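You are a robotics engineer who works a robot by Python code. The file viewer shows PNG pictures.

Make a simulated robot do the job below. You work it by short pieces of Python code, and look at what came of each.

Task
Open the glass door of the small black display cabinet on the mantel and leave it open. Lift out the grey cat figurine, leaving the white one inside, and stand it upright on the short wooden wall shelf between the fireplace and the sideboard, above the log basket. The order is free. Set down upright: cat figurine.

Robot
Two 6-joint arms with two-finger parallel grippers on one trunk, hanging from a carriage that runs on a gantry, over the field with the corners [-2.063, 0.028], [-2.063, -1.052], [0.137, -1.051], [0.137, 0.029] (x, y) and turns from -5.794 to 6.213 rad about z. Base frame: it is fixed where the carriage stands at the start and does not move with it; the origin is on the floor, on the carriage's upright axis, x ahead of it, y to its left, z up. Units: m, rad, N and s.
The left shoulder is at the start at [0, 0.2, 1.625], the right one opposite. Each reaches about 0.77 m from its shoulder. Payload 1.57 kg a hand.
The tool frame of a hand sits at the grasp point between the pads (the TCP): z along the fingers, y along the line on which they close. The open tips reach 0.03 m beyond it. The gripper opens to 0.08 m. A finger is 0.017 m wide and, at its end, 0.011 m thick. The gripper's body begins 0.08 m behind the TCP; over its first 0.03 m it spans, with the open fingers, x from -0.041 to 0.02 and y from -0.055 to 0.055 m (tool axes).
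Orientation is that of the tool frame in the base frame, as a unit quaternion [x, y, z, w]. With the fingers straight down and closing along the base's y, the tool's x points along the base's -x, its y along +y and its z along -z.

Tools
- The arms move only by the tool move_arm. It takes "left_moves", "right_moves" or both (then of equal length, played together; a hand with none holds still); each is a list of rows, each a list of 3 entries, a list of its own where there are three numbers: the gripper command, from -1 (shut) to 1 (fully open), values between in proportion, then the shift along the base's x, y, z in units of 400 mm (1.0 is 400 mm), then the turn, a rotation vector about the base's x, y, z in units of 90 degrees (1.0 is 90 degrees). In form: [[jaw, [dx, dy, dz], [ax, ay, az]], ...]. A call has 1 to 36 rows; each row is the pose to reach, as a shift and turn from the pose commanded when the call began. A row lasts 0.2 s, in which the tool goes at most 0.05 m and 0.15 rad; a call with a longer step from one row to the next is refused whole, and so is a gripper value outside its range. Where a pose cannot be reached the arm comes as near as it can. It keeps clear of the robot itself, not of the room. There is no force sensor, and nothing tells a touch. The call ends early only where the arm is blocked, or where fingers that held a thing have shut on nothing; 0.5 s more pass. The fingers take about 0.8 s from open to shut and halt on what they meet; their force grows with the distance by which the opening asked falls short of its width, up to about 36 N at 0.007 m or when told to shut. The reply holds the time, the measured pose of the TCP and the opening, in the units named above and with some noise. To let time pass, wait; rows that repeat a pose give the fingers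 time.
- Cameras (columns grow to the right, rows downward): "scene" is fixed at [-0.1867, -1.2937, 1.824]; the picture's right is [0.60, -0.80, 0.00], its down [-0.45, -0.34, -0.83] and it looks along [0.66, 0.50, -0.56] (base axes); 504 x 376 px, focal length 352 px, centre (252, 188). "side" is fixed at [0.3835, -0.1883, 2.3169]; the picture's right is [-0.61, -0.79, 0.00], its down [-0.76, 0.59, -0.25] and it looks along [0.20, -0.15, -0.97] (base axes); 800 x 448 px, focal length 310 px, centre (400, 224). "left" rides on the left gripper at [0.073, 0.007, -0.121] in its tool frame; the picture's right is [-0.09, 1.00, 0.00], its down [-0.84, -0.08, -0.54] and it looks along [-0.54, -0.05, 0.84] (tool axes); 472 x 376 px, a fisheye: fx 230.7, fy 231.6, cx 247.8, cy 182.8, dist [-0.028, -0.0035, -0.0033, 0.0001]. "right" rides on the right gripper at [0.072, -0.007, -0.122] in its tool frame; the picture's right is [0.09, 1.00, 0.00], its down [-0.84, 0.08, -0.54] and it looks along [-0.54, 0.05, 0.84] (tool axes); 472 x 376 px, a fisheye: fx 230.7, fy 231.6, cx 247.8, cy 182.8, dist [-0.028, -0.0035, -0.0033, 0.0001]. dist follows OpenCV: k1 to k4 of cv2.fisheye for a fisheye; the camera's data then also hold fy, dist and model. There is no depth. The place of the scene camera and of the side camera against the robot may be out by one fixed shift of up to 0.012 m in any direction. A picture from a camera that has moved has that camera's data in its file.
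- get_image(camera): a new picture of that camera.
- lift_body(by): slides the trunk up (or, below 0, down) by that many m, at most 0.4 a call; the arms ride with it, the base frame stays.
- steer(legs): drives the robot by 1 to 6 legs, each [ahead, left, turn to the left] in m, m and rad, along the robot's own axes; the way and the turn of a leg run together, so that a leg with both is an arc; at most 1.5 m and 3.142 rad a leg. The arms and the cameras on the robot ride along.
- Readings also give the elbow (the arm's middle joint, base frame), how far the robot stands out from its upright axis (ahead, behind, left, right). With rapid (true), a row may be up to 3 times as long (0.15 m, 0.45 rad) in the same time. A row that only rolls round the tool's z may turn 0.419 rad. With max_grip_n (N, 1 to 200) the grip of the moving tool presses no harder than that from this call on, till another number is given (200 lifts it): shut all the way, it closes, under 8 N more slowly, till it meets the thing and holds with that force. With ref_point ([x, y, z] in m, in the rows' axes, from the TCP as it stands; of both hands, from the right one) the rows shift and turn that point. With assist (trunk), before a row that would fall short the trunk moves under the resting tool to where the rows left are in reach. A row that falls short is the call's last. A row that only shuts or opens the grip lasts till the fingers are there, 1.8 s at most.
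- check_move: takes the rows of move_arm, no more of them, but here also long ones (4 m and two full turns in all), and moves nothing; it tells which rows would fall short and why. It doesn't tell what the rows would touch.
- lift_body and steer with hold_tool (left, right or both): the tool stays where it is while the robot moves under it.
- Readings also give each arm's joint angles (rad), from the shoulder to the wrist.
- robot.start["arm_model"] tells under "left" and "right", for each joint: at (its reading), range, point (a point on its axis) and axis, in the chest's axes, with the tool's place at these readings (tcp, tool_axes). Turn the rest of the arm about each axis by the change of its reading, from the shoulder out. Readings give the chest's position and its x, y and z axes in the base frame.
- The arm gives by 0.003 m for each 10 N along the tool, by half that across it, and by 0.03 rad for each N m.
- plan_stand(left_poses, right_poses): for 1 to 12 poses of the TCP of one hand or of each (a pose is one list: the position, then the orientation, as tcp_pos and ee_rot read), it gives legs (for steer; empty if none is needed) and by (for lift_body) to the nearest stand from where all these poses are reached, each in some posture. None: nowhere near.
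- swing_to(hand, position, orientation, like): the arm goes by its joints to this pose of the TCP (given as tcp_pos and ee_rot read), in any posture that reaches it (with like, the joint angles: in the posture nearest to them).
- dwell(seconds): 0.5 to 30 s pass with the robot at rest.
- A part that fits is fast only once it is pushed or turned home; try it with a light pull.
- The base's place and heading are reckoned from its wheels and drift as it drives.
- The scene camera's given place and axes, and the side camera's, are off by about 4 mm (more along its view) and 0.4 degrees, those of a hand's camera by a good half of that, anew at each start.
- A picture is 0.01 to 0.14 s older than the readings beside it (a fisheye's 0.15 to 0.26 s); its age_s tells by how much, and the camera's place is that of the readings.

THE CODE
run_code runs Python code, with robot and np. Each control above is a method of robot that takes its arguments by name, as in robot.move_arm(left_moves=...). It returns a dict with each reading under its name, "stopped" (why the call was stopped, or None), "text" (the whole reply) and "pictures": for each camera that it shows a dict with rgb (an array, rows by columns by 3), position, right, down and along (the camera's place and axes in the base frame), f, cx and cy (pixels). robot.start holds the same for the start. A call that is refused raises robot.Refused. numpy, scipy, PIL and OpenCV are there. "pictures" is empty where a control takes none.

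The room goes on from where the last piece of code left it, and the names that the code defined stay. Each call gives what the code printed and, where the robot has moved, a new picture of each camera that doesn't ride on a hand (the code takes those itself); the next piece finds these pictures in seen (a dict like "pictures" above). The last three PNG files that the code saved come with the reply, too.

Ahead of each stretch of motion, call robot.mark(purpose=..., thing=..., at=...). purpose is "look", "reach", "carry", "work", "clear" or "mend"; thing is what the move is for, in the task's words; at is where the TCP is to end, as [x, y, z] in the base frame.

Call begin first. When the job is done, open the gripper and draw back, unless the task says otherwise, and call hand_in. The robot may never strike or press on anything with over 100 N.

Request:
begin()

```text
The code runs in /workdir/runs/start0.
time_s: 0.0
left_tcp_pos: [0.2293, 0.1992, 1.0372]
left_ee_rot: [0.0, 0.969, 0.0, 0.248]
left_opening: 0.0796
left_joint angles: [0.0, -0.422, 0.0, 1.695, 0.0, -0.771, 0.0]
left_elbow: [-0.0956, 0.1985, 1.3343]
right_tcp_pos: [0.388, -0.0905, 1.0363]
right_ee_rot: [0.001, 1.0, 0.0, 0.0]
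right_opening: 0.08
right_joint angles: [-0.278, 0.74, 0.0, 0.22, 0.0, -0.96, 0.278]
right_elbow: [0.2189, -0.1362, 1.4241]
trunk travel left (down, up): [-0.624, 0.012]
robot x, y, heading: [0.0021, 0.0014, 0.008]
stands out: [0.433, 0.149, 0.263, 0.278]
chest position: [0.0006, -0.0007, 1.6249]
chest axes: [[1.0, 0.0, 0.0], [0.0, 1.0, 0.0], [0.0, 0.0, 1.0]]
at 0 s; pictures: scene, side
```

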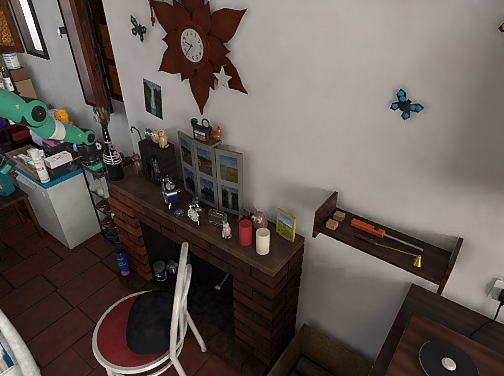

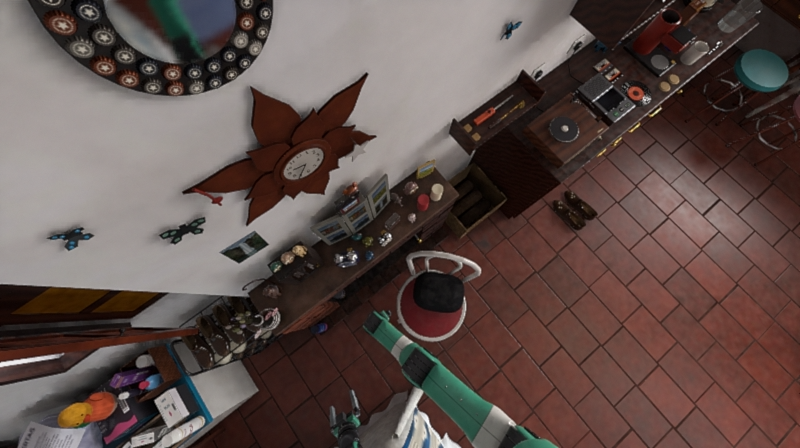

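```python
from PIL import Image
import cv2, json
print(robot.start.keys())
print(robot.start['arm_model'])
def save(p,name,box=None,s=1):
    im=Image.fromarray(p['rgb'].astype(np.uint8))
    if box: im=im.crop(box)
    im=im.resize((int(im.width*s),int(im.height*s)),Image.BICUBIC)
    im.save(name)
P0=robot.start['pictures']
save(P0['scene'],'a.png',(90,90,250,230),6)
save(P0['side'],'b.png',(230,200,400,340),6)
r=robot.get_image(camera='right'); l=robot.get_image(camera='left')
R0=r['pictures']['right'];L0=l['pictures']['left']
print({k:v for k,v in R0.items() if k!='rgb'})
Image.fromarray(np.hstack([L0['rgb'],R0['rgb']])).resize((1888,752),Image.BICUBIC).save('c.png')
```

```text
dict_keys(['stopped', 'text', 'time_s', 'left_tcp_pos', 'left_ee_rot', 'left_opening', 'left_joint angles', 'left_elbow', 'right_tcp_pos', 'right_ee_rot', 'right_opening', 'right_joint angles', 'right_elbow', 'trunk travel left (down, up)', 'robot x, y, heading', 'stands out', 'chest position', 'chest axes', 'pictures', 'arm_model'])
{'left': {'at': [0.00035, -0.42202, 0.0, 1.69402, 0.00035, -0.77109, -0.00087], 'range': [[-1.8675, 1.8675], [-1.15192, 2.16421], [0.0, 0.0], [0.03491, 2.56563], [-2.86234, 2.86234], [-0.95993, 2.00713], [-3.00197, 3.00197]], 'point': [[0.0, 0.1996, 0.0952], [0.0, 0.1996, 0.0], [-0.0372, 0.1996, -0.0829], [-0.0936, 0.1995, -0.29], [-0.0315, 0.1996, -0.3441], [0.1213, 0.1996, -0.3912], [0.1549, 0.1996, -0.4526]], 'axis': [[0.0, 0.0, 1.0], [0.0003, -1.0, 0.0], [0.0, 0.0, 0.0], [0.0003, -1.0, 0.0], [-0.9557, -0.0003, 0.2944], [0.0004, -1.0, 0.0003], [-0.4801, 0.0001, 0.8772]], 'slides': [False, False, False, False, False, False, False], 'tcp': [0.2293, 0.1996, -0.5885], 'tool_axes': [[-0.8772, 0.0003, -0.4801], [0.0003, 1.0, 0.0], [0.4801, -0.0001, -0.8772]]}, 'right':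 {'at': [-0.27681, 0.74002, 0.0, 0.22009, 0.0, -0.95993, 0.27681], 'range': [[-1.8675, 1.8675], [-1.15192, 2.16421], [0.0, 0.0], [0.03491, 2.56563], [-2.86234, 2.86234], [-0.95993, 2.00713], [-3.00197, 3.00197]], 'point': [[0.0, -0.1996, 0.0952], [0.0, -0.1996, 0.0], [0.0589, -0.1828, -0.0671], [0.2202, -0.137, -0.2011], [0.261, -0.1254, -0.2717], [0.387, -0.0896, -0.3633], [0.387, -0.0896, -0.4333]], 'axis': [[0.0, 0.0, -1.0], [0.2733, -0.9619, 0.0], [0.0, 0.0, 0.0], [0.2733, -0.9619, 0.0], [0.788, 0.2239, -0.5735], [0.2733, -0.9619, 0.0], [0.0, 0.0, -1.0]], 'slides': [False, False, False, False, False, False, False], 'tcp': [0.387, -0.0896, -0.5883], 'tool_axes': [[-1.0, 0.0, 0.0], [0.0, 1.0, 0.0], [0.0, 0.0, -1.0]]}}
{'position': array([ 0.3145, -0.0947,  1.157 ]), 'right': array([-9.380e-02,  9.956e-01,  9.000e-04]), 'down': array([0.836 , 0.0783, 0.5431]), 'along': array([ 0.5406,  0.0516, -0.8397]), 'f': 230.7, 'cx': 247.8, 'cy': 182.8, 'fy': 231.6, 'dist': array([-0.028 , -0.0035, -0.0033,  0.0001]), 'model': 'fisheye', 'age_s': 0.191}
at 0 s; pictures: a.png, b.png, c.png
```

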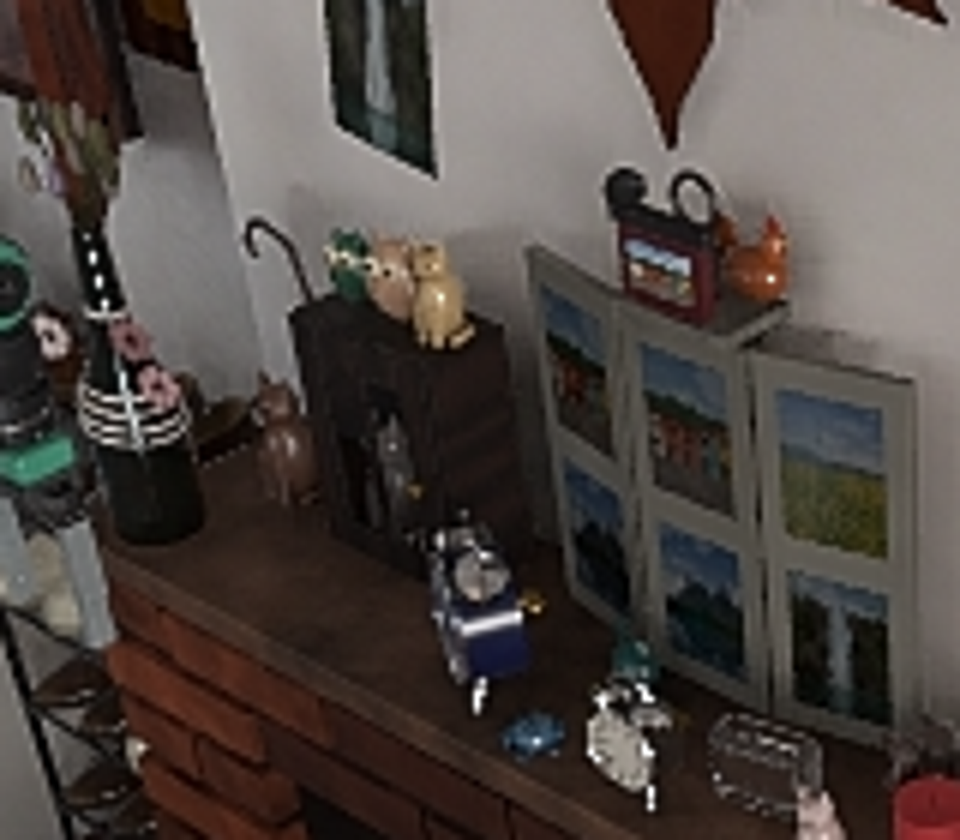

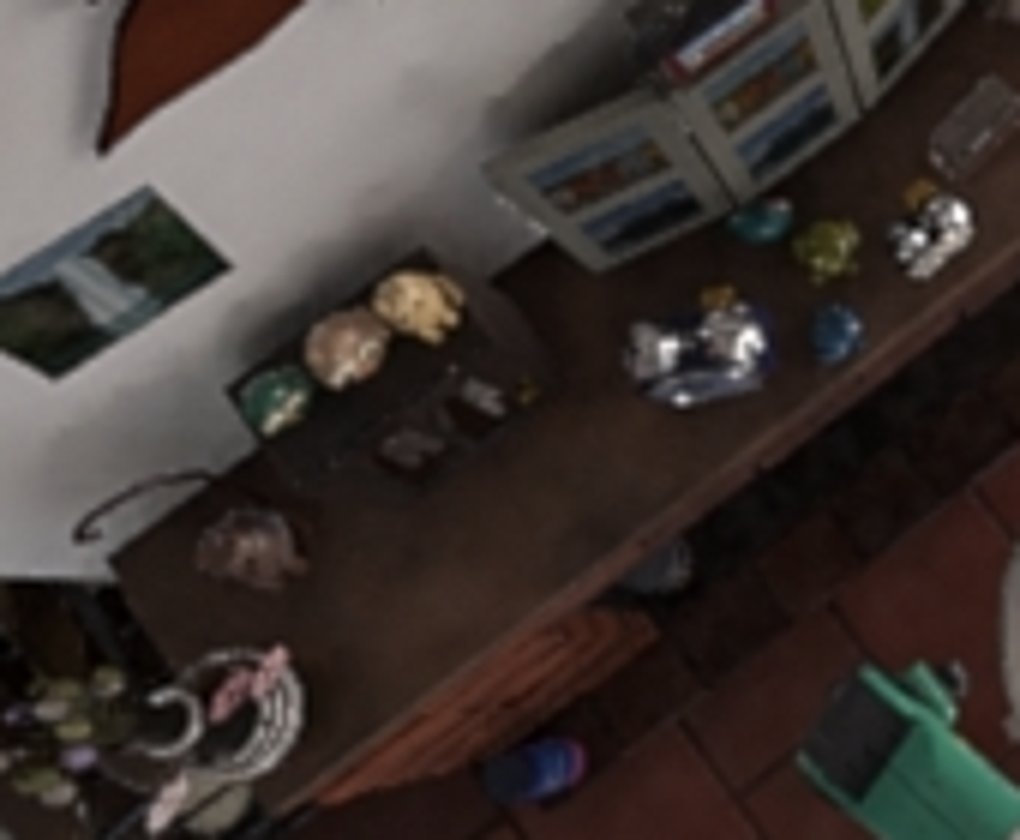

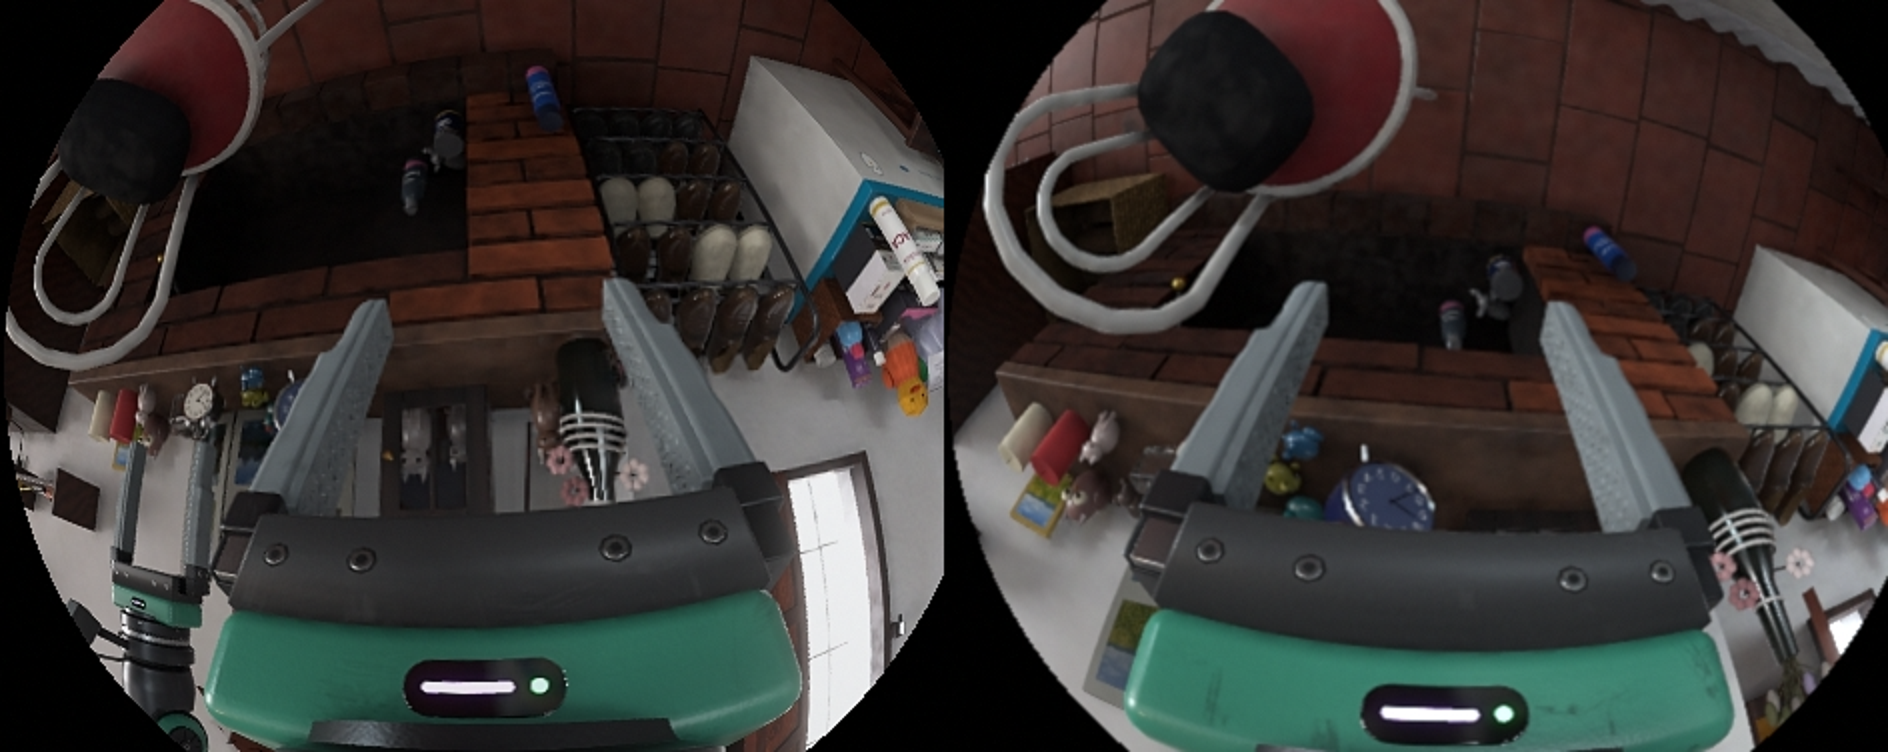

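```python
from scipy.spatial.transform import Rotation as Rot
def ray(p,u,v):
    if p.get('model')=='fisheye':
        K=np.array([[p['f'],0,p['cx']],[0,p['fy'],p['cy']],[0,0,1.]])
        x=(u-p['cx'])/p['f'];y=(v-p['cy'])/p['fy']
        td=np.hypot(x,y);t=td;k=p['dist']
        for i in range(30):
            t=td/(1+k[0]*t**2+k[1]*t**4+k[2]*t**6+k[3]*t**8)
        d=np.array([np.sin(t)*x/td,np.sin(t)*y/td,np.cos(t)])
    else:
        d=np.array([(u-p['cx'])/p['f'],(v-p['cy'])/p['f'],1.]);d/=np.linalg.norm(d)
    return np.array(p['position']),d[0]*np.array(p['right'])+d[1]*np.array(p['down'])+d[2]*np.array(p['along'])
def proj(p,X):
    d=np.array(X,float)-np.array(p['position'])
    c=np.array([d@np.array(p['right']),d@np.array(p['down']),d@np.array(p['along'])])
    if p.get('model')=='fisheye':
        r=np.hypot(c[0],c[1]);t=np.arctan2(r,c[2]);k=p['dist']
        td=t*(1+k[0]*t**2+k[1]*t**4+k[2]*t**6+k[3]*t**8)
        return np.array([p['cx']+p['f']*td*c[0]/r,p['cy']+p['fy']*td*c[1]/r])
    return np.array([p['cx']+p['f']*c[0]/c[2],p['cy']+p['f']*c[1]/c[2]])
def tri(*obs):
    A=np.zeros((3,3));b=np.zeros(3);rs=[]
    for p,u,v in obs:
        o,d=ray(p,u,v);M=np.eye(3)-np.outer(d,d);A+=M;b+=M@o;rs.append((o,M))
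    X=np.linalg.solve(A,b)
    return X.round(4),[round(float(np.linalg.norm(M@(X-o))),4) for o,M in rs]
def onplane(p,u,v,ax,val):
    o,d=ray(p,u,v);return (o+d*(val-o[ax])/d[ax]).round(4)
from PIL import ImageDraw
def zoom(p,name,box,s,gamma=1.0,step=10,pts=None,flip=False):
    a=(255*(p['rgb']/255.)**gamma).astype(np.uint8)
    im=Image.fromarray(a).crop(box);im=im.resize((int(im.width*s),int(im.height*s)),Image.BICUBIC)
    if flip: im=im.rotate(180)
    d=ImageDraw.Draw(im);W,H=im.size
    def T(u,v):
        x=(u-box[0]+.5)*s;y=(v-box[1]+.5)*s
        return (W-x,H-y) if flip else (x,y)
    for u in range((box[0]//step+1)*step,box[2],step):
        x=T(u,0)[0];d.line([(x,0),(x,8)],fill='yellow');d.text((x+2,8),str(u),fill='yellow')
    for v in range((box[1]//step+1)*step,box[3],step):
        y=T(0,v)[1];d.line([(0,y),(8,y)],fill='yellow');d.text((10,y-4),str(v),fill='yellow')
    for u in range((box[0]//step+1)*step,box[2],step):
        for v in range((box[1]//step+1)*step,box[3],step):
            x,y=T(u,v);d.point([(x,y),(x+1,y),(x,y+1),(x+1,y+1)],fill='yellow')
    if pts is not None:
        for X in pts:
            x,y=T(*proj(p,X));d.ellipse([x-3,y-3,x+3,y+3],outline='cyan')
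    im.save(name)
S0=P0['scene'];D0=P0['side']
zoom(L0,'a.png',(170,170,320,270),8,0.6,flip=True)
zoom(S0,'b.png',(120,115,200,215),10,0.6)
zoom(D0,'c.png',(240,230,370,330),8,0.6)
print({k:v for k,v in L0.items() if k!='rgb'})
```

```text
{'position': array([0.1084, 0.2058, 1.1074]), 'right': array([0.0829, 0.9955, 0.0445]), 'down': array([ 0.4745, -0.0786,  0.8767]), 'along': array([ 0.8764, -0.0516, -0.4789]), 'f': 230.7, 'cx': 247.8, 'cy': 182.8, 'fy': 231.6, 'dist': array([-0.028 , -0.0035, -0.0033,  0.0001]), 'model': 'fisheye', 'age_s': 0.225}
at 0 s; pictures: a.png, b.png, c.png
```

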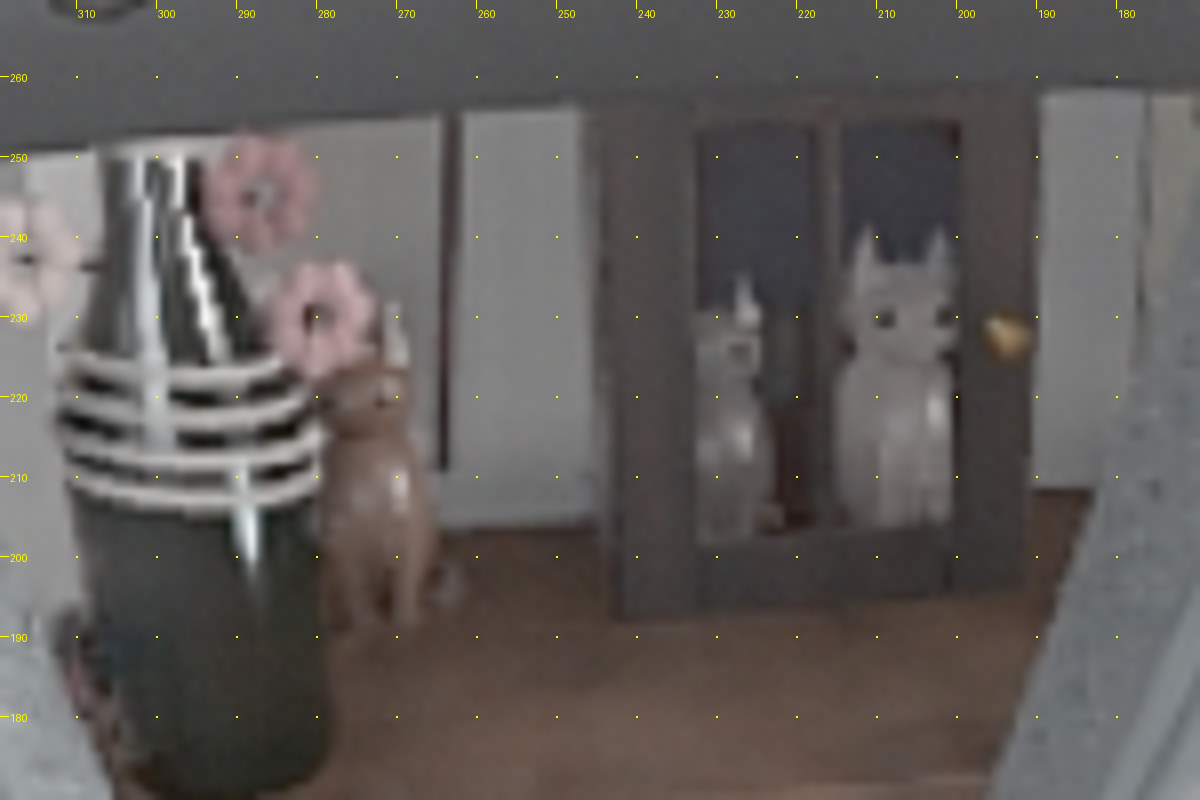

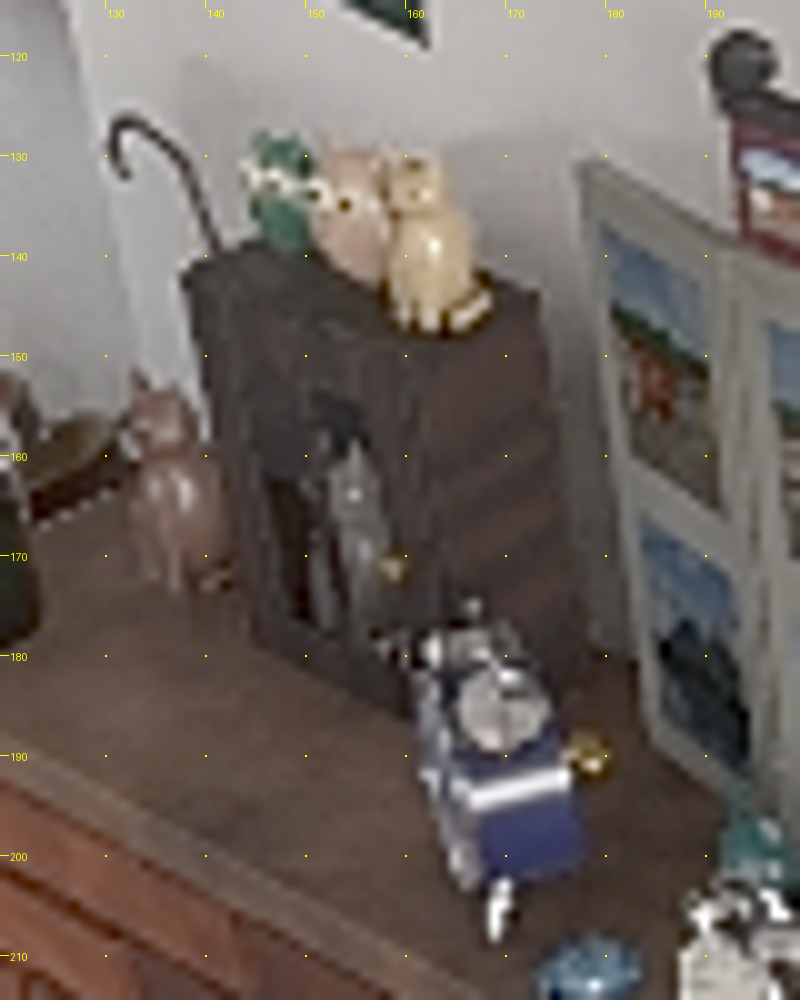

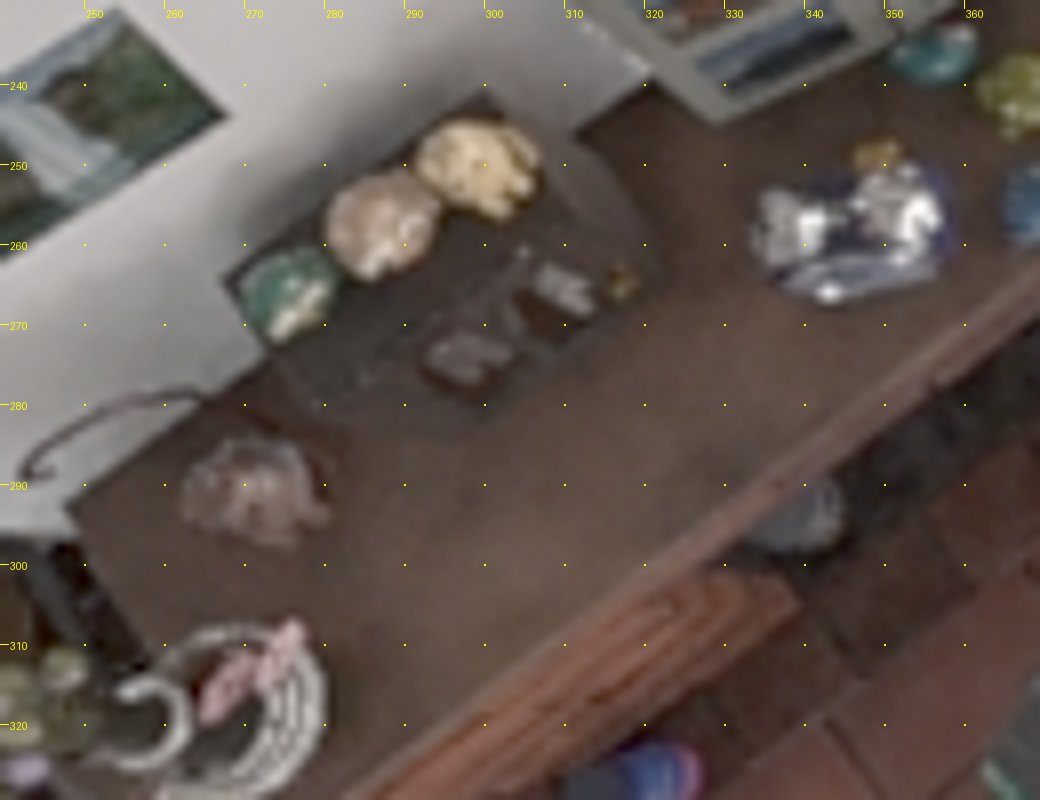

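```python
print('knob',tri((L0,193.5,227.5),(S0,158.7,171),(D0,317,264.7)))
print('knob',tri((L0,193.5,227.5),(S0,158.7,171)),tri((L0,193.5,227.5),(D0,317,264.7)),tri((S0,158.7,171),(D0,317,264.7)))
print('door bottom left',tri((L0,242,192),(S0,144.5,178),(D0,299,284)))
print('door bottom right',tri((L0,191,196),(D0,322,262)))
print('top back right',tri((S0,173.3,143.5),(D0,300,241)))
print('top front left',tri((S0,137.5,142),(D0,274,275)))
print('top front right',tri((S0,161,150),(D0,309,254)))
print('clock key',tri((S0,178,189.7),(D0,349,249)))
print('brown cat ear',tri((L0,270.5,231),(S0,136,153)))
zoom(S0,'a.png',(300,180,480,310),6,0.6)
zoom(D0,'b.png',(435,60,565,165),8,0.6)
zoom(S0,'c.png',(70,90,160,210),8,0.6)
```

```text
knob (array([7.536e-01, 1.000e-04, 8.960e-01]), [0.0046, 0.0024, 0.0044])
knob (array([ 0.749 , -0.002 ,  0.8971]), [0.0017, 0.0017]) (array([ 0.7562, -0.001 ,  0.8944]), [0.0041, 0.0041]) (array([0.7561, 0.0041, 0.8939]), [0.0021, 0.0021])
door bottom left (array([0.7597, 0.1453, 0.7884]), [0.0056, 0.007, 0.007])
door bottom right (array([ 0.78  , -0.0176,  0.7776]), [0.0098, 0.0098])
top back right (array([ 0.8564, -0.0125,  1.0129]), [0.0007, 0.0007])
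top front left (array([0.7897, 0.163 , 1.0014]), [0.0165, 0.0165])
top front right (array([ 0.7835, -0.0089,  1.0073]), [0.0039, 0.0039])
clock key (array([ 0.7349, -0.1531,  0.8549]), [0.0022, 0.0022])
brown cat ear (array([0.7904, 0.2282, 0.9086]), [0.0009, 0.0009])
at 0 s; pictures: a.png, b.png, c.png
```

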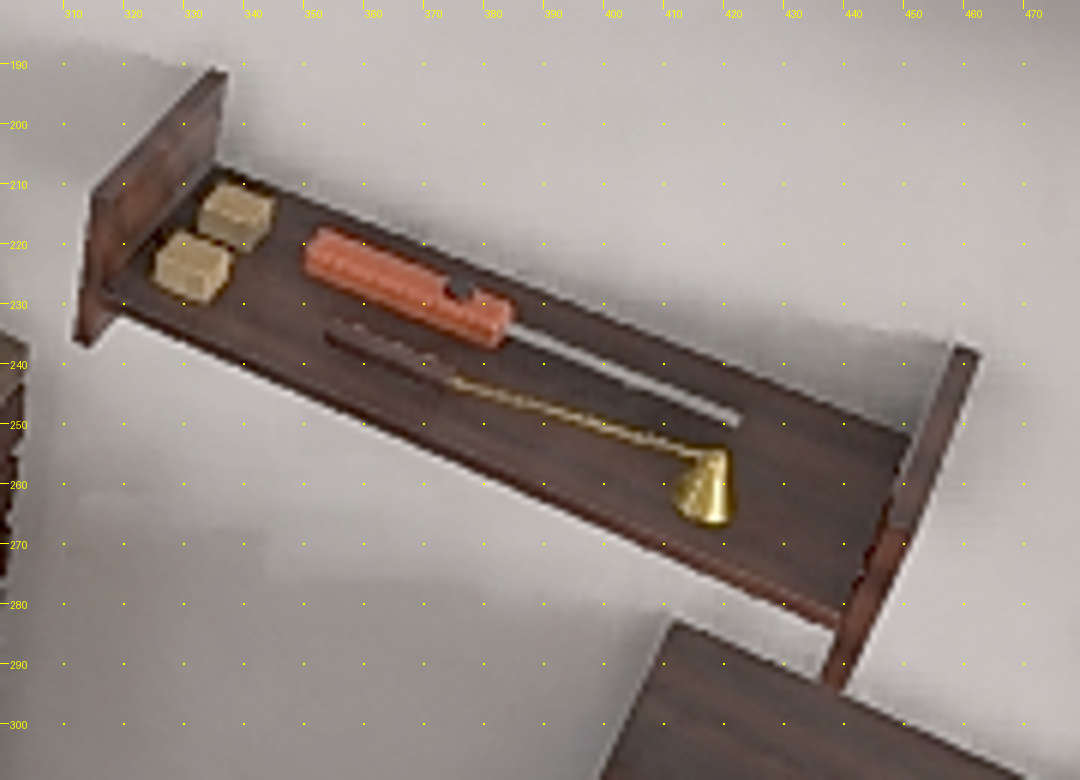

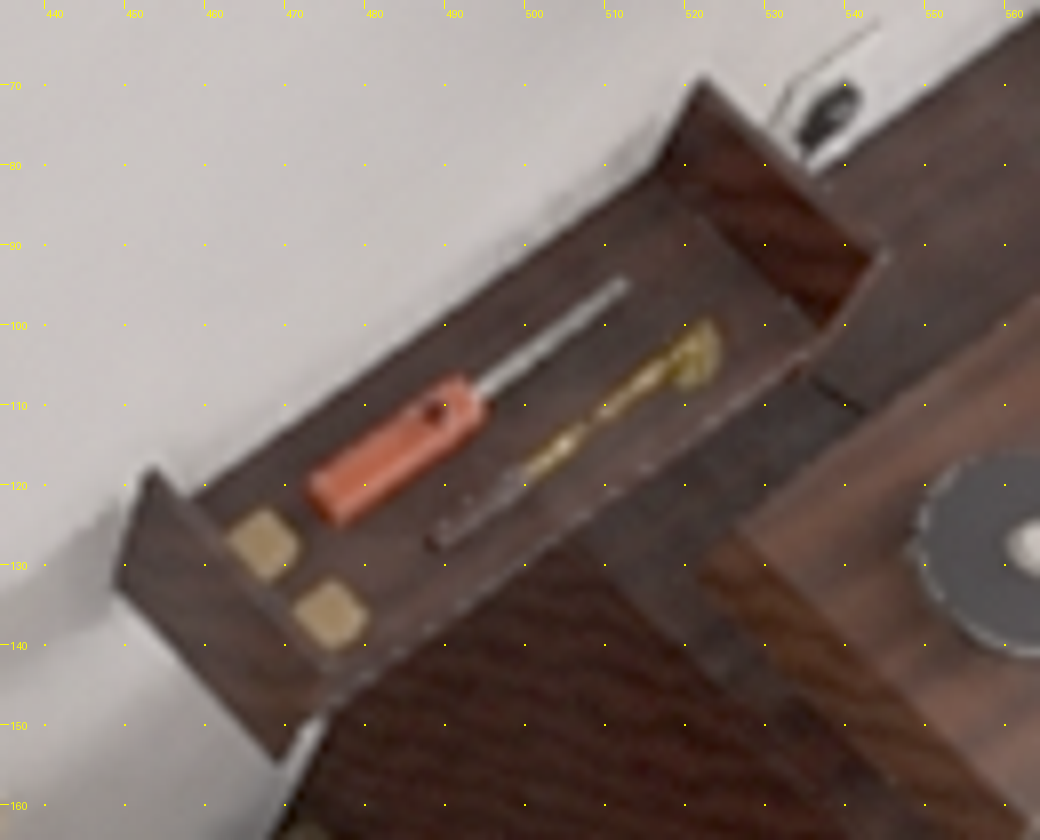

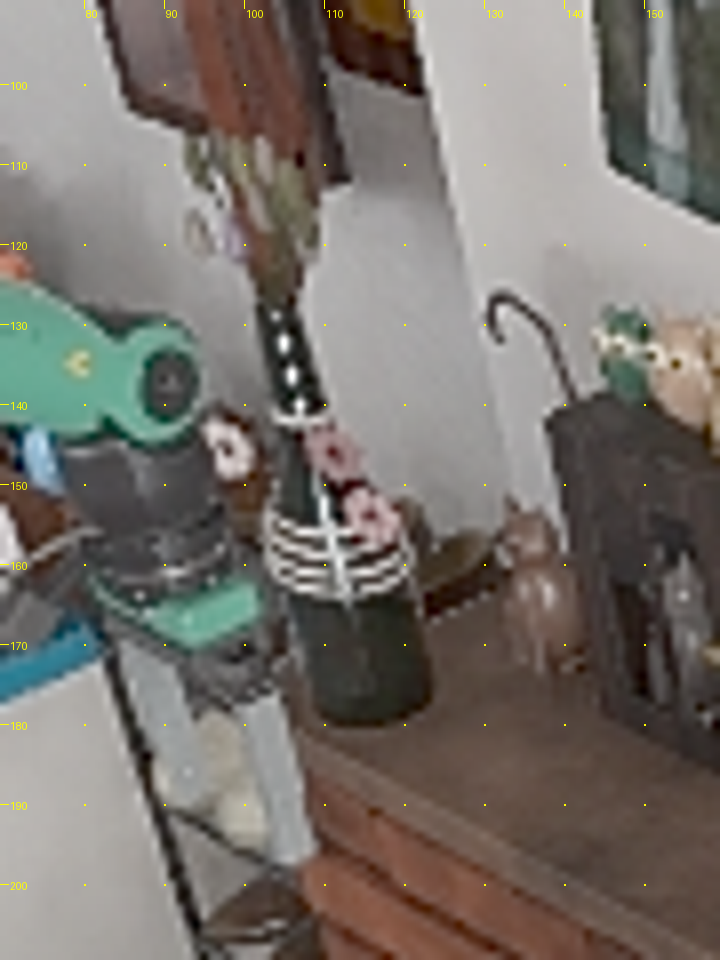

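```python
for n,a,b in [('left top back',(335,191),(453.5,118)),('right top back',(460,237.5),(522.5,69)),('right top front',(449,267),(544,91.5)),('left bottom front',(313,236.5),(469.5,154.5)),('left top front',(315.5,212),(475.5,143)),
 ('cube1',(339,213),(467.3,127)),('cube2',(331.5,222),(475.7,136)),('lighter tip',(422.7,249.3),(512.7,94.7)),('button',(376,227),(488.5,110.7)),('snuffer top',(418.5,255),(521.5,101.5)),
 ('shelf back left',(335,207),(455,124)),
 ('bottle neck',(106.5,141),(257,320)),('clock bell',(169.5,184),(351,255)),('clock bell2',(165,179),(338,258)),('clock foot',(169,208.5),(357,264))]:
    print(n,tri((S0,*a),(D0,*b)))
for z in [0.78,0.79]:
    print(z,'bottle',onplane(L0,292,170,2,z),onplane(S0,115,179,2,z),'mantel front',onplane(S0,120,191,2,z),onplane(S0,165,214,2,z),onplane(D0,370,263,2,z),'back',onplane(D0,248,293,2,z),onplane(D0,321,239,2,z))
    print('door',onplane(L0,242,192,2,z),onplane(L0,191,196,2,z))
print('flower',tri((L0,279.5,230),(S0,115.5,154),(D0,274,311)),tri((L0,287,245),(S0,111,145.5),(D0,267.5,315.5)))
print(robot.start['text'])
```

```text
left top back (array([ 0.8846, -0.8864,  1.0681]), [0.0024, 0.0024])
right top back (array([ 0.8859, -1.3203,  1.0667]), [0.0024, 0.0024])
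right top front (array([ 0.7355, -1.3207,  1.0599]), [0.0013, 0.0013])
left bottom front (array([ 0.7337, -0.887 ,  0.946 ]), [0.0012, 0.0012])
left top front (array([ 0.7302, -0.8861,  1.0626]), [0.0012, 0.0012])
cube1 (array([ 0.8289, -0.9352,  1.0192]), [0.001, 0.001])
cube2 (array([ 0.769 , -0.9357,  1.0167]), [0.002, 0.002])
lighter tip (array([ 0.8316, -1.235 ,  1.0068]), [0.001, 0.001])
button (array([ 0.8336, -1.0735,  1.0188]), [0.0006, 0.0006])
snuffer top (array([ 0.7738, -1.2316,  1.0231]), [0.0011, 0.0011])
shelf back left (array([ 0.8771, -0.9024,  1.0064]), [0.0062, 0.0062])
bottle neck (array([0.6899, 0.3094, 0.9983]), [0.0039, 0.0039])
clock bell (array([ 0.6947, -0.1458,  0.9062]), [0.0016, 0.0016])
clock bell2 (array([ 0.719 , -0.0893,  0.9012]), [0.004, 0.004])
clock foot (array([ 0.671 , -0.14  ,  0.7714]), [0.0002, 0.0002])
0.78 bottle [0.6542 0.298  0.78  ] [0.6684 0.2908 0.78  ] mantel front [0.6133 0.1698 0.78  ] [ 0.6234 -0.1667  0.78  ] [ 0.6337 -0.1942  0.78  ] back [0.8789 0.3588 0.78  ] [ 0.8835 -0.0705  0.78  ]
door [0.7653 0.1471 0.78  ] [ 0.7671 -0.0233  0.78  ]
0.79 bottle [0.6375 0.2952 0.79  ] [0.6602 0.2756 0.79  ] mantel front [0.6057 0.1558 0.79  ] [ 0.6156 -0.1775  0.79  ] [ 0.6321 -0.1941  0.79  ] back [0.8757 0.3552 0.79  ] [ 0.8803 -0.0713  0.79  ]
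door [0.7452 0.1489 0.79  ] [ 0.747  -0.0163  0.79  ]
flower (array([0.6901, 0.2519, 0.9388]), [0.0043, 0.0047, 0.0042]) (array([0.6833, 0.2673, 0.984 ]), [0.0056, 0.004, 0.0027])
time_s: 0.0
left_tcp_pos: [0.2293, 0.1992, 1.0372]
left_ee_rot: [0.0, 0.969, 0.0, 0.248]
left_opening: 0.0796
left_joint angles: [0.0, -0.422, 0.0, 1.695, 0.0, -0.771, 0.0]
left_elbow: [-0.0956, 0.1985, 1.3343]
right_tcp_pos: [0.388, -0.0905, 1.0363]
right_ee_rot: [0.001, 1.0, 0.0, 0.0]
right_opening: 0.08
right_joint angles: [-0.278, 0.74, 0.0, 0.22, 0.0, -0.96, 0.278]
right_elbow: [0.2189, -0.1362, 1.4241]
trunk travel left (down, up): [-0.624, 0.012]
robot x, y, heading: [0.0021, 0.0014, 0.008]
stands out: [0.433, 0.149, 0.263, 0.278]
chest position: [0.0006, -0.0007, 1.6249]
chest axes: [[1.0, 0.0, 0.0], [0.0, 1.0, 0.0], [0.0, 0.0, 1.0]]
at 0 s; pictures: none, as the robot has not moved
```

```python
from scipy.optimize import least_squares
AM=robot.start['arm_model']
def fk(h,q,full=False):
    m=AM[h];R=np.eye(3);t=np.zeros(3);pts=[]
    for i in range(7):
        a=np.array(m['axis'][i],float);p=np.array(m['point'][i],float)
        pts.append(R@p+t)
        if np.linalg.norm(a)<.5: continue
        Ri=Rot.from_rotvec(a/np.linalg.norm(a)*(q[i]-m['at'][i])).as_matrix()
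        t=R@(p-Ri@p)+t;R=R@Ri
    T=np.array(m['tool_axes']).T
    if full: return R@np.array(m['tcp'])+t,R@T,pts
    return R@np.array(m['tcp'])+t,R@T
idx=[0,1,3,4,5,6]
def ik(h,pos,R,stand,q0):
    c=np.array(stand[:3]);Rc=Rot.from_euler('z',stand[3]).as_matrix()
    p=Rc.T@(np.array(pos)-c);Rt=Rc.T@R
    rg=np.array(AM[h]['range'])[idx]
    def f(x):
        q=np.zeros(7);q[idx]=x;a,b=fk(h,q)
        return np.r_[a-p,0.2*Rot.from_matrix(b@Rt.T).as_rotvec()]
    s=least_squares(f,np.clip(np.array(q0)[idx],rg[:,0]+1e-4,rg[:,1]-1e-4),bounds=(rg[:,0],rg[:,1]))
    q=np.zeros(7);q[idx]=s.x
    return q,np.linalg.norm(s.fun)
def ori(yaw,pitch,roll):
    # tool z ahead, camera below at roll 0; pitch down positive; degrees
    B=np.array([[0,0,1],[0,1,0],[-1,0,0.]])
    return Rot.from_euler('ZY',[yaw,pitch],degrees=True).as_matrix()@B@Rot.from_euler('z',roll,degrees=True).as_matrix()
np.set_printoptions(precision=4,suppress=True,linewidth=160)
print(ori(0,0,90))
print('chair top',tri((S0,185,243),(D0,440,254)),tri((S0,189,266),(D0,478,268)),'cushion',tri((S0,155,320),(D0,438,292)))
H=np.array([0.775,0.147,0.895]);K=np.array([0.753,-0.002,0.895])
for stand in [(0.13,0.02,1.125,np.radians(15)),(0.13,0.0,1.125,np.radians(15)),(0.13,0.02,1.225,np.radians(10))]:
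    print(stand)
    q=[0,0.7,0,1,0,0,0]
    for a,yaw,back in [(0,-15,.12),(0,-15,.02),(30,-20,.02),(60,-28,.02),(100,-38,.02),(100,-38,.12)]:
        k=H+Rot.from_euler('z',-a,degrees=True).apply(K-H);R=ori(yaw,0,90)
        q,e=ik('left',k-R[:,2]*back,R,stand,q);print('L',a,k-R[:,2]*back,q,round(e,4))
    q=[0,0.7,0,1,0,0,0]
    for p,o in [((0.57,-0.14,0.95),(20,25,0)),((0.68,0.04,0.87),(0,25,0)),((0.81,0.04,0.85),(0,25,0)),((0.81,0.10,0.85),(0,25,0))]:
        q,e=ik('right',p,ori(*o),stand,q);print('R',p,q,round(e,4))
```

```text
[[ 0.  0.  1.]
 [ 1.  0.  0.]
 [-0.  1.  0.]]
chair top (array([ 0.4568, -0.4796,  0.8876]), [0.0075, 0.0075]) (array([ 0.3301, -0.5868,  0.9217]), [0.0418, 0.0418]) cushion (array([ 0.3084, -0.4029,  0.5145]), [0.0013, 0.0013])
(0.13, 0.02, 1.125, np.float64(0.2617993877991494))
L 0 [0.6371 0.0291 0.895 ] [-0.6139  0.3333  0.      1.5707 -0.2703 -0.3446 -1.3158] 0.0
L 0 [0.7337 0.0032 0.895 ] [-0.5945  0.7333  0.      0.8636 -1.22   -0.0755 -0.3518] 0.0
L 30 [0.6627 0.0358 0.895 ] [-0.5237  0.4092  0.      1.449   0.2987 -0.2998 -1.857 ] 0.0
L 60 [0.6173 0.1009 0.895 ] [-0.28    0.2568  0.      1.6865  0.9497 -0.5911 -2.4303] 0.0
L 100 [0.6163 0.2069 0.895 ] [ 0.0627  0.3695  0.      1.4881  1.3899 -0.9599 -2.804 ] 0.0117
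L 100 [0.5375 0.2684 0.895 ] [ 0.2213  0.1212  0.      1.7832  1.4293 -0.9599 -2.7809] 0.0462
R (0.57, -0.14, 0.95) [ 0.3392 -0.1813  0.      2.5077  0.3993 -0.9599 -0.3196] 0.0656
R (0.68, 0.04, 0.87) [-0.3335  0.3299  0.      1.7304 -0.6287 -0.9599  0.602 ] 0.0289
R (0.81, 0.04, 0.85) [-0.2027  0.7842  0.      0.9738 -0.6223 -0.7705  0.6841] 0.0
R (0.81, 0.1, 0.85) [-0.3092  0.9815  0.      0.564  -0.8822 -0.6872  1.0192] 0.0
(0.13, 0.0, 1.125, np.float64(0.2617993877991494))
L 0 [0.6371 0.0291 0.895 ] [-0.5613  0.3121  0.      1.6035 -0.1114 -0.3466 -1.466 ] 0.0
L 0 [0.7337 0.0032 0.895 ] [-0.5531  0.6999  0.      0.9286 -0.4742 -0.0647 -1.0975] 0.0
L 30 [0.6627 0.0358 0.895 ] [-0.4731  0.3929  0.      1.4756  0.4415 -0.327  -1.9917] 0.0
L 60 [0.6173 0.1009 0.895 ] [-0.2212  0.2575  0.      1.6854  1.0146 -0.6365 -2.4836] 0.0
L 100 [0.6163 0.2069 0.895 ] [ 0.0966  0.3752  0.      1.4685  1.4121 -0.9599 -2.8272] 0.0181
L 100 [0.5375 0.2684 0.895 ] [ 0.2566  0.1356  0.      1.7574  1.4474 -0.9599 -2.7981] 0.053
R (0.57, -0.14, 0.95) [ 0.2608 -0.1757  0.      2.5119  0.3279 -0.9599 -0.2607] 0.0631
R (0.68, 0.04, 0.87) [-0.3751  0.3657  0.      1.6717 -0.6729 -0.9599  0.6521] 0.0298
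R (0.81, 0.04, 0.85) [-0.2397  0.8331  0.      0.875  -0.6905 -0.7532  0.77  ] 0.0
R (0.81, 0.1, 0.85) [-0.3388  1.1242  0.      0.2515 -1.0827 -0.6088  1.2765] 0.0034
(0.13, 0.02, 1.225, np.float64(0.17453292519943295))
L 0 [0.6371 0.0291 0.895 ] [-0.5538  0.2835  0.      1.2228 -2.0717 -0.1339  0.5046] 0.0
L 0 [0.7337 0.0032 0.895 ] [-0.5371  0.8166  0.      0.3041 -2.8623 -0.4276  1.3195] 0.0132
L 30 [0.6627 0.0358 0.895 ] [-0.4955  0.3605  0.      1.1271 -2.8623 -0.0682  1.292 ] 0.0107
L 60 [0.6173 0.1009 0.895 ] [-0.2056  0.1871  0.      1.3618 -1.5261  0.4582 -0.0499] 0.0
L 100 [0.6163 0.2069 0.895 ] [ 0.1838  0.3551  0.      1.1119 -1.5074  1.025  -0.1216] 0.0
L 100 [0.5375 0.2684 0.895 ] [ 0.4484  0.1969  0.      1.3482 -1.5632  1.2863 -0.027 ] 0.0
R (0.57, -0.14, 0.95) [ 0.2787 -0.1598  0.      2.2761  0.4666 -0.9599 -0.439 ] 0.025
R (0.68, 0.04, 0.87) [-0.4328  0.3751  0.      1.3778 -0.7544 -0.856   0.8378] 0.0
R (0.81, 0.04, 0.85) [-0.2644  0.9447  0.      0.2514 -1.295  -0.3703  1.4735] 0.0218
R (0.81, 0.1, 0.85) [-0.351   0.9675  0.      0.2514 -1.2349 -0.4096  1.4473] 0.0443
at 0 s; pictures: none, as the robot has not moved
```

```python
stand=(0.1295,0.017,1.125,np.radians(15))
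q=[0,0.7,0,1,0,-.3,1.5]
for a,yaw,back in [(0,-15,.13),(0,-20,.02),(30,-22,.02),(60,-25,.02),(100,-28,.02),(100,-20,.10)]:
    k=H+Rot.from_euler('z',-a,degrees=True).apply(K-H);R=ori(yaw,3,-90)
    q,e=ik('left',k-R[:,2]*back,R,stand,q);print('L',a,k-R[:,2]*back,q,round(e,4))
q=[0,0.7,0,1,-.5,-.5,-2.5]
for p,o in [((0.60,-0.2,1.0),(15,-5,180)),((0.62,-0.19,1.0),(20,-5,160)),((0.60,-0.19,1.0),(10,-10,165)),((0.68,0.04,0.88),(0,10,180)),((0.82,0.04,0.86),(0,10,180)),((0.82,0.10,0.85),(10,10,180))]:
    q,e=ik('right',p,ori(*o),stand,q);print('R',p,q,round(e,4))
zoom(L0,'a.png',(10,190,140,376),5,0.6,flip=True)
```

```text
L 0 [0.6276 0.0316 0.9018] [-0.608   0.3153  0.      1.6793 -0.1823 -0.4831  1.7369] 0.0
L 0 [0.7342 0.0048 0.896 ] [-0.5419  0.7267  0.      0.9306  0.4615 -0.1549  1.1104] 0.0
L 30 [0.6629 0.0364 0.896 ] [-0.4942  0.4206  0.      1.4851  0.3833 -0.4148  1.2092] 0.0
L 60 [0.6169 0.1    0.896 ] [-0.306   0.2529  0.      1.7484  0.7228 -0.6148  0.9248] 0.0
L 100 [0.6144 0.2039 0.896 ] [ 0.0246  0.3064  0.      1.6676  1.1318 -0.8818  0.5849] 0.0
L 100 [0.5382 0.2287 0.9002] [ 0.1049  0.0434  0.      2.0489  0.9999 -0.8926  0.7515] 0.0
R (0.6, -0.2, 1.0) [ 0.2674 -0.0558  0.      2.4871  0.0102 -0.7569 -3.002 ] 0.0619
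R (0.62, -0.19, 1.0) [ 0.1554 -0.0896  0.      2.2473 -0.3997 -0.3355 -3.002 ] 0.0915
R (0.6, -0.19, 1.0) [ 0.1774 -0.1392  0.      2.3387 -0.3627 -0.3819 -3.002 ] 0.0537
R (0.68, 0.04, 0.88) [-0.3993  0.3129  0.      1.7071 -0.8858 -0.8958 -2.3544] 0.0
R (0.82, 0.04, 0.86) [-0.2152  0.7675  0.      0.813  -1.1879 -0.5091 -1.9135] 0.0
R (0.82, 0.1, 0.85) [-0.2516  0.8907  0.      0.5161 -1.5111 -0.3341 -1.5728] 0.0
at 0 s; pictures: a.png
```

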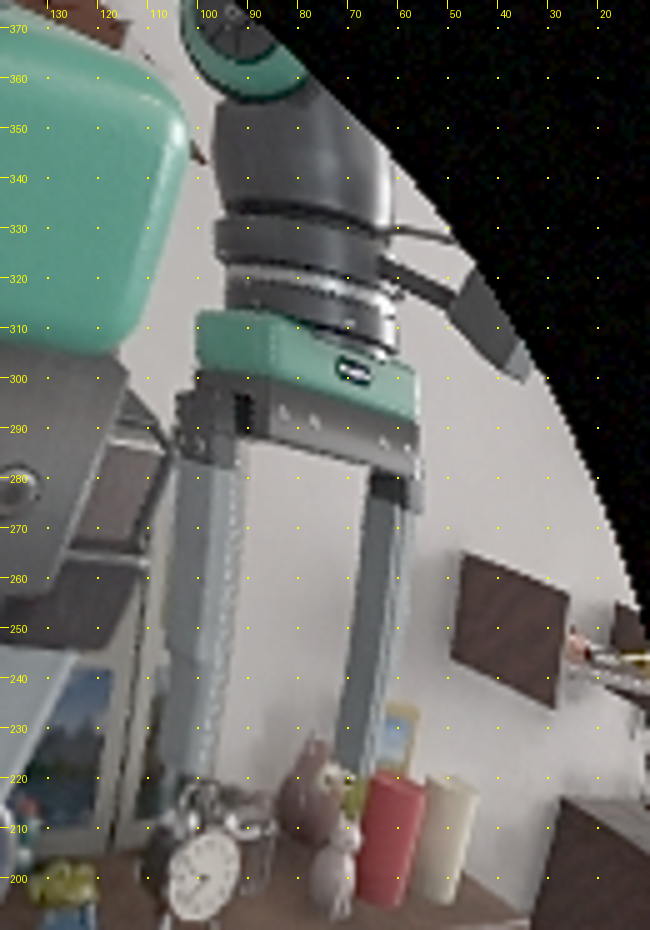

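```python
def Rq(q): return Rot.from_quat(q).as_matrix()
def camat(h,pos,R):
    c=dict(L0)
    o,ri,dn,al={'left':([0.073,0.007,-0.121],[-0.09,1,0],[-0.84,-0.08,-0.54],[-0.54,-0.05,0.84]),'right':([0.072,-0.007,-0.122],[0.09,1,0],[-0.84,0.08,-0.54],[-0.54,0.05,0.84])}[h]
    c.update(position=np.array(pos)+R@o,right=R@ri,down=R@dn,along=R@al);return c
q=[0,0.7,0,1,-.5,-.5,-2.5]
for p,o in [((0.60,-0.16,0.94),(15,0,-165)),((0.60,-0.16,0.94),(10,0,-170)),((0.60,-0.17,0.93),(15,3,-160))]:
    q,e=ik('right',p,ori(*o),stand,q);print('R',p,q,round(e,4),proj(camat('right',p,ori(*o)),K))
qR=ik('right',(0.60,-0.17,0.93),ori(15,0,-160),stand,q)[0]
RL=ori(-20,3,-90)
qL=ik('left',K-RL[:,2]*.12,RL,stand,[0,0.7,0,1,0,-.3,1.5])[0]
print(qL,qR)
CMD={h:(np.array(AM[h]['tcp'])+[0,0,1.625],Rot.from_matrix(np.array(AM[h]['tool_axes']).T).as_matrix()) for h in AM}
def rows(h,poses,jaws):
    p0,R0_=CMD[h]
    if np.isscalar(jaws): jaws=[jaws]*len(poses)
    return [[float(j),((np.array(p)-p0)/.4).tolist(),(Rot.from_matrix(R@R0_.T).as_rotvec()/(np.pi/2)).tolist()] for (p,R),j in zip(poses,jaws)]
def steps(h,poses):
    ps=[CMD[h]]+list(poses)
    return max(np.linalg.norm(a[0]-b[0]) for a,b in zip(ps,ps[1:])),max(Rot.from_matrix(a[1]@b[1].T).magnitude() for a,b in zip(ps,ps[1:]))
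def ease(n,k=0.25):
    t=np.arange(1,n+1)/n
    return np.where(t<k,t*t/(2*k),np.where(t>1-k,1-k-(1-t)**2/(2*k),t-k/2))/(1-k)
J=lambda w:-1+w/0.04
n=28;PP={}
for h,qq in (('left',qL),('right',qR)):
    q0=np.array(AM[h]['at']);PP[h]=[]
    for s in ease(n,.12):
        qi=q0+(qq-q0)*s
        if h=='right': qi[5]+=0.12*np.sin(np.pi*s)
        p,R=fk(h,qi);PP[h].append((p+[0,0,1.625],R))
    print(h,steps(h,PP[h]),[x[0].round(2) for x in PP[h][::5]],PP[h][-1][0])
lm=rows('left',PP['left'],np.linspace(1,J(.04),n));rm=rows('right',PP['right'],1)
print(robot.check_move(left_moves=lm,right_moves=rm)['text'])
```

```text
R (0.6, -0.16, 0.94) [ 0.2816 -0.1183  0.      2.4077  0.2329 -0.7601 -3.002 ] 0.0299 [179.3193 147.3146]
R (0.6, -0.16, 0.94) [ 0.234  -0.14    0.      2.3921  0.089  -0.6898 -3.002 ] 0.0212 [163.4911 145.812 ]
R (0.6, -0.17, 0.93) [ 0.3665 -0.0953  0.      2.4123  0.3516 -0.8713 -3.002 ] 0.0262 [174.0881 141.4944]
[-0.523   0.347   0.      1.6273  0.1971 -0.4637  1.3894] [ 0.3441 -0.1253  0.      2.3846  0.3376 -0.758  -3.002 ]
left (np.float64(0.024527445650402477), 0.07421112912379138) [array([0.23, 0.2 , 1.04]), array([0.31, 0.17, 1.08]), array([0.39, 0.11, 1.14]), array([0.45, 0.04, 1.21]), array([ 0.49, -0.03,  1.3 ]), array([ 0.5 , -0.1 ,  1.39])] [ 0.4992 -0.111   1.4013]
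right (np.float64(0.02662655984823025), 0.138664479564107) [array([ 0.39, -0.09,  1.04]), array([ 0.47, -0.11,  1.06]), array([ 0.52, -0.16,  1.13]), array([ 0.53, -0.21,  1.22]), array([ 0.49, -0.26,  1.32]), array([ 0.42, -0.29,  1.42])] [ 0.4099 -0.292   1.435 ]
right hand would fall short: row 6, 7, 8, 9, 10, 11, 12, 13, 14, 15, 16, 17, 18, 19, 20, 21, 22, 23, 24, 25, 26, 27, 28 (row 6: joint 3 at its end (1 is at the shoulder); short by 0.019 m and 0.122 rad; another posture of the arm reaches the last pose; with assist the robot looks for a place from which the rows are in reach)
at 0 s; pictures: scene, side
```

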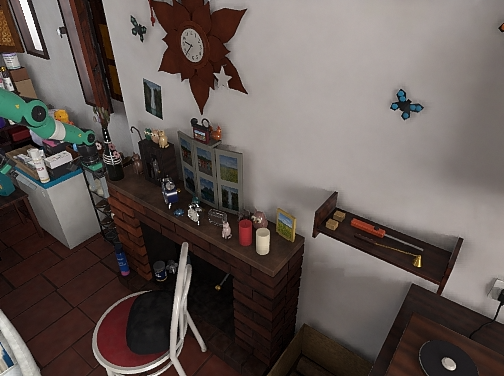

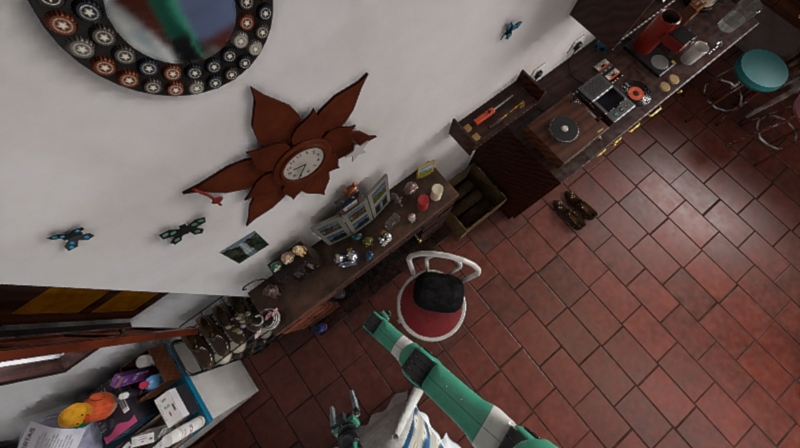

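```python
pR=(0.60,-0.17,0.95);RR=ori(-8,3,180)
qR,e=ik('right',pR,RR,stand,[0,0,0,2.2,2.5,.7,.5]);print(qR,e,proj(camat('right',pR,RR),K))
q=qR
for p,o in [((0.62,-0.05,0.92),(-4,8,180)),((0.68,0.04,0.88),(0,12,180)),((0.82,0.04,0.86),(0,12,180))]:
    q,e2=ik('right',p,ori(*o),stand,q);print(q,e2)
assert e<1e-3
def show(r):
    print(r['text']);global LAST;LAST=r;return r
p,R=fk('right',qR);p=p+[0,0,1.625]
robot.mark(purpose='reach',thing='grey cat figurine',at=p.tolist())
r=show(robot.swing_to(hand='right',position=p.tolist(),orientation=Rot.from_matrix(R).as_quat().tolist(),like=qR.tolist()))
n=16;q0=np.array(AM['left']['at']);PL=[]
for s in ease(n,.12):
    p,R=fk('left',q0+(qL-q0)*s);PL.append((p+[0,0,1.625],R))
print(steps('left',PL))
robot.mark(purpose='reach',thing='glass door of the display cabinet',at=PL[-1][0].tolist())
r=show(robot.move_arm(left_moves=rows('left',PL,np.linspace(1,J(.04),n))))
```

```text
[ 0.0753 -0.0805  0.      2.4309  2.714   0.8815  0.2998] 1.5486716873165577e-09 [107.6445 146.06  ]
[-0.3165  0.0785  0.      2.1917  2.3701  1.0304  0.569 ] 1.5126775735570532e-09
[-0.397   0.3246  0.      1.7235  2.3045  0.938   0.7402] 9.726923660309868e-13
[-0.2141  0.77    0.      0.841   2.0671  0.5348  1.1158] 5.113116212493993e-13
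Traceback (most recent call last):
  File "code8", line 11, in <module>
    r=show(robot.swing_to(hand='right',position=p.tolist(),orientation=Rot.from_matrix(R).as_quat().tolist(),like=qR.tolist()))
           ~~~~~~~~~~~~~~^^^^^^^^^^^^^^^^^^^^^^^^^^^^^^^^^^^^^^^^^^^^^^^^^^^^^^^^^^^^^^^^^^^^^^^^^^^^^^^^^^^^^^^^^^^^^^^^^^^^^
Refused: it found no way there; nothing moved
at 0 s; pictures: scene, side
```

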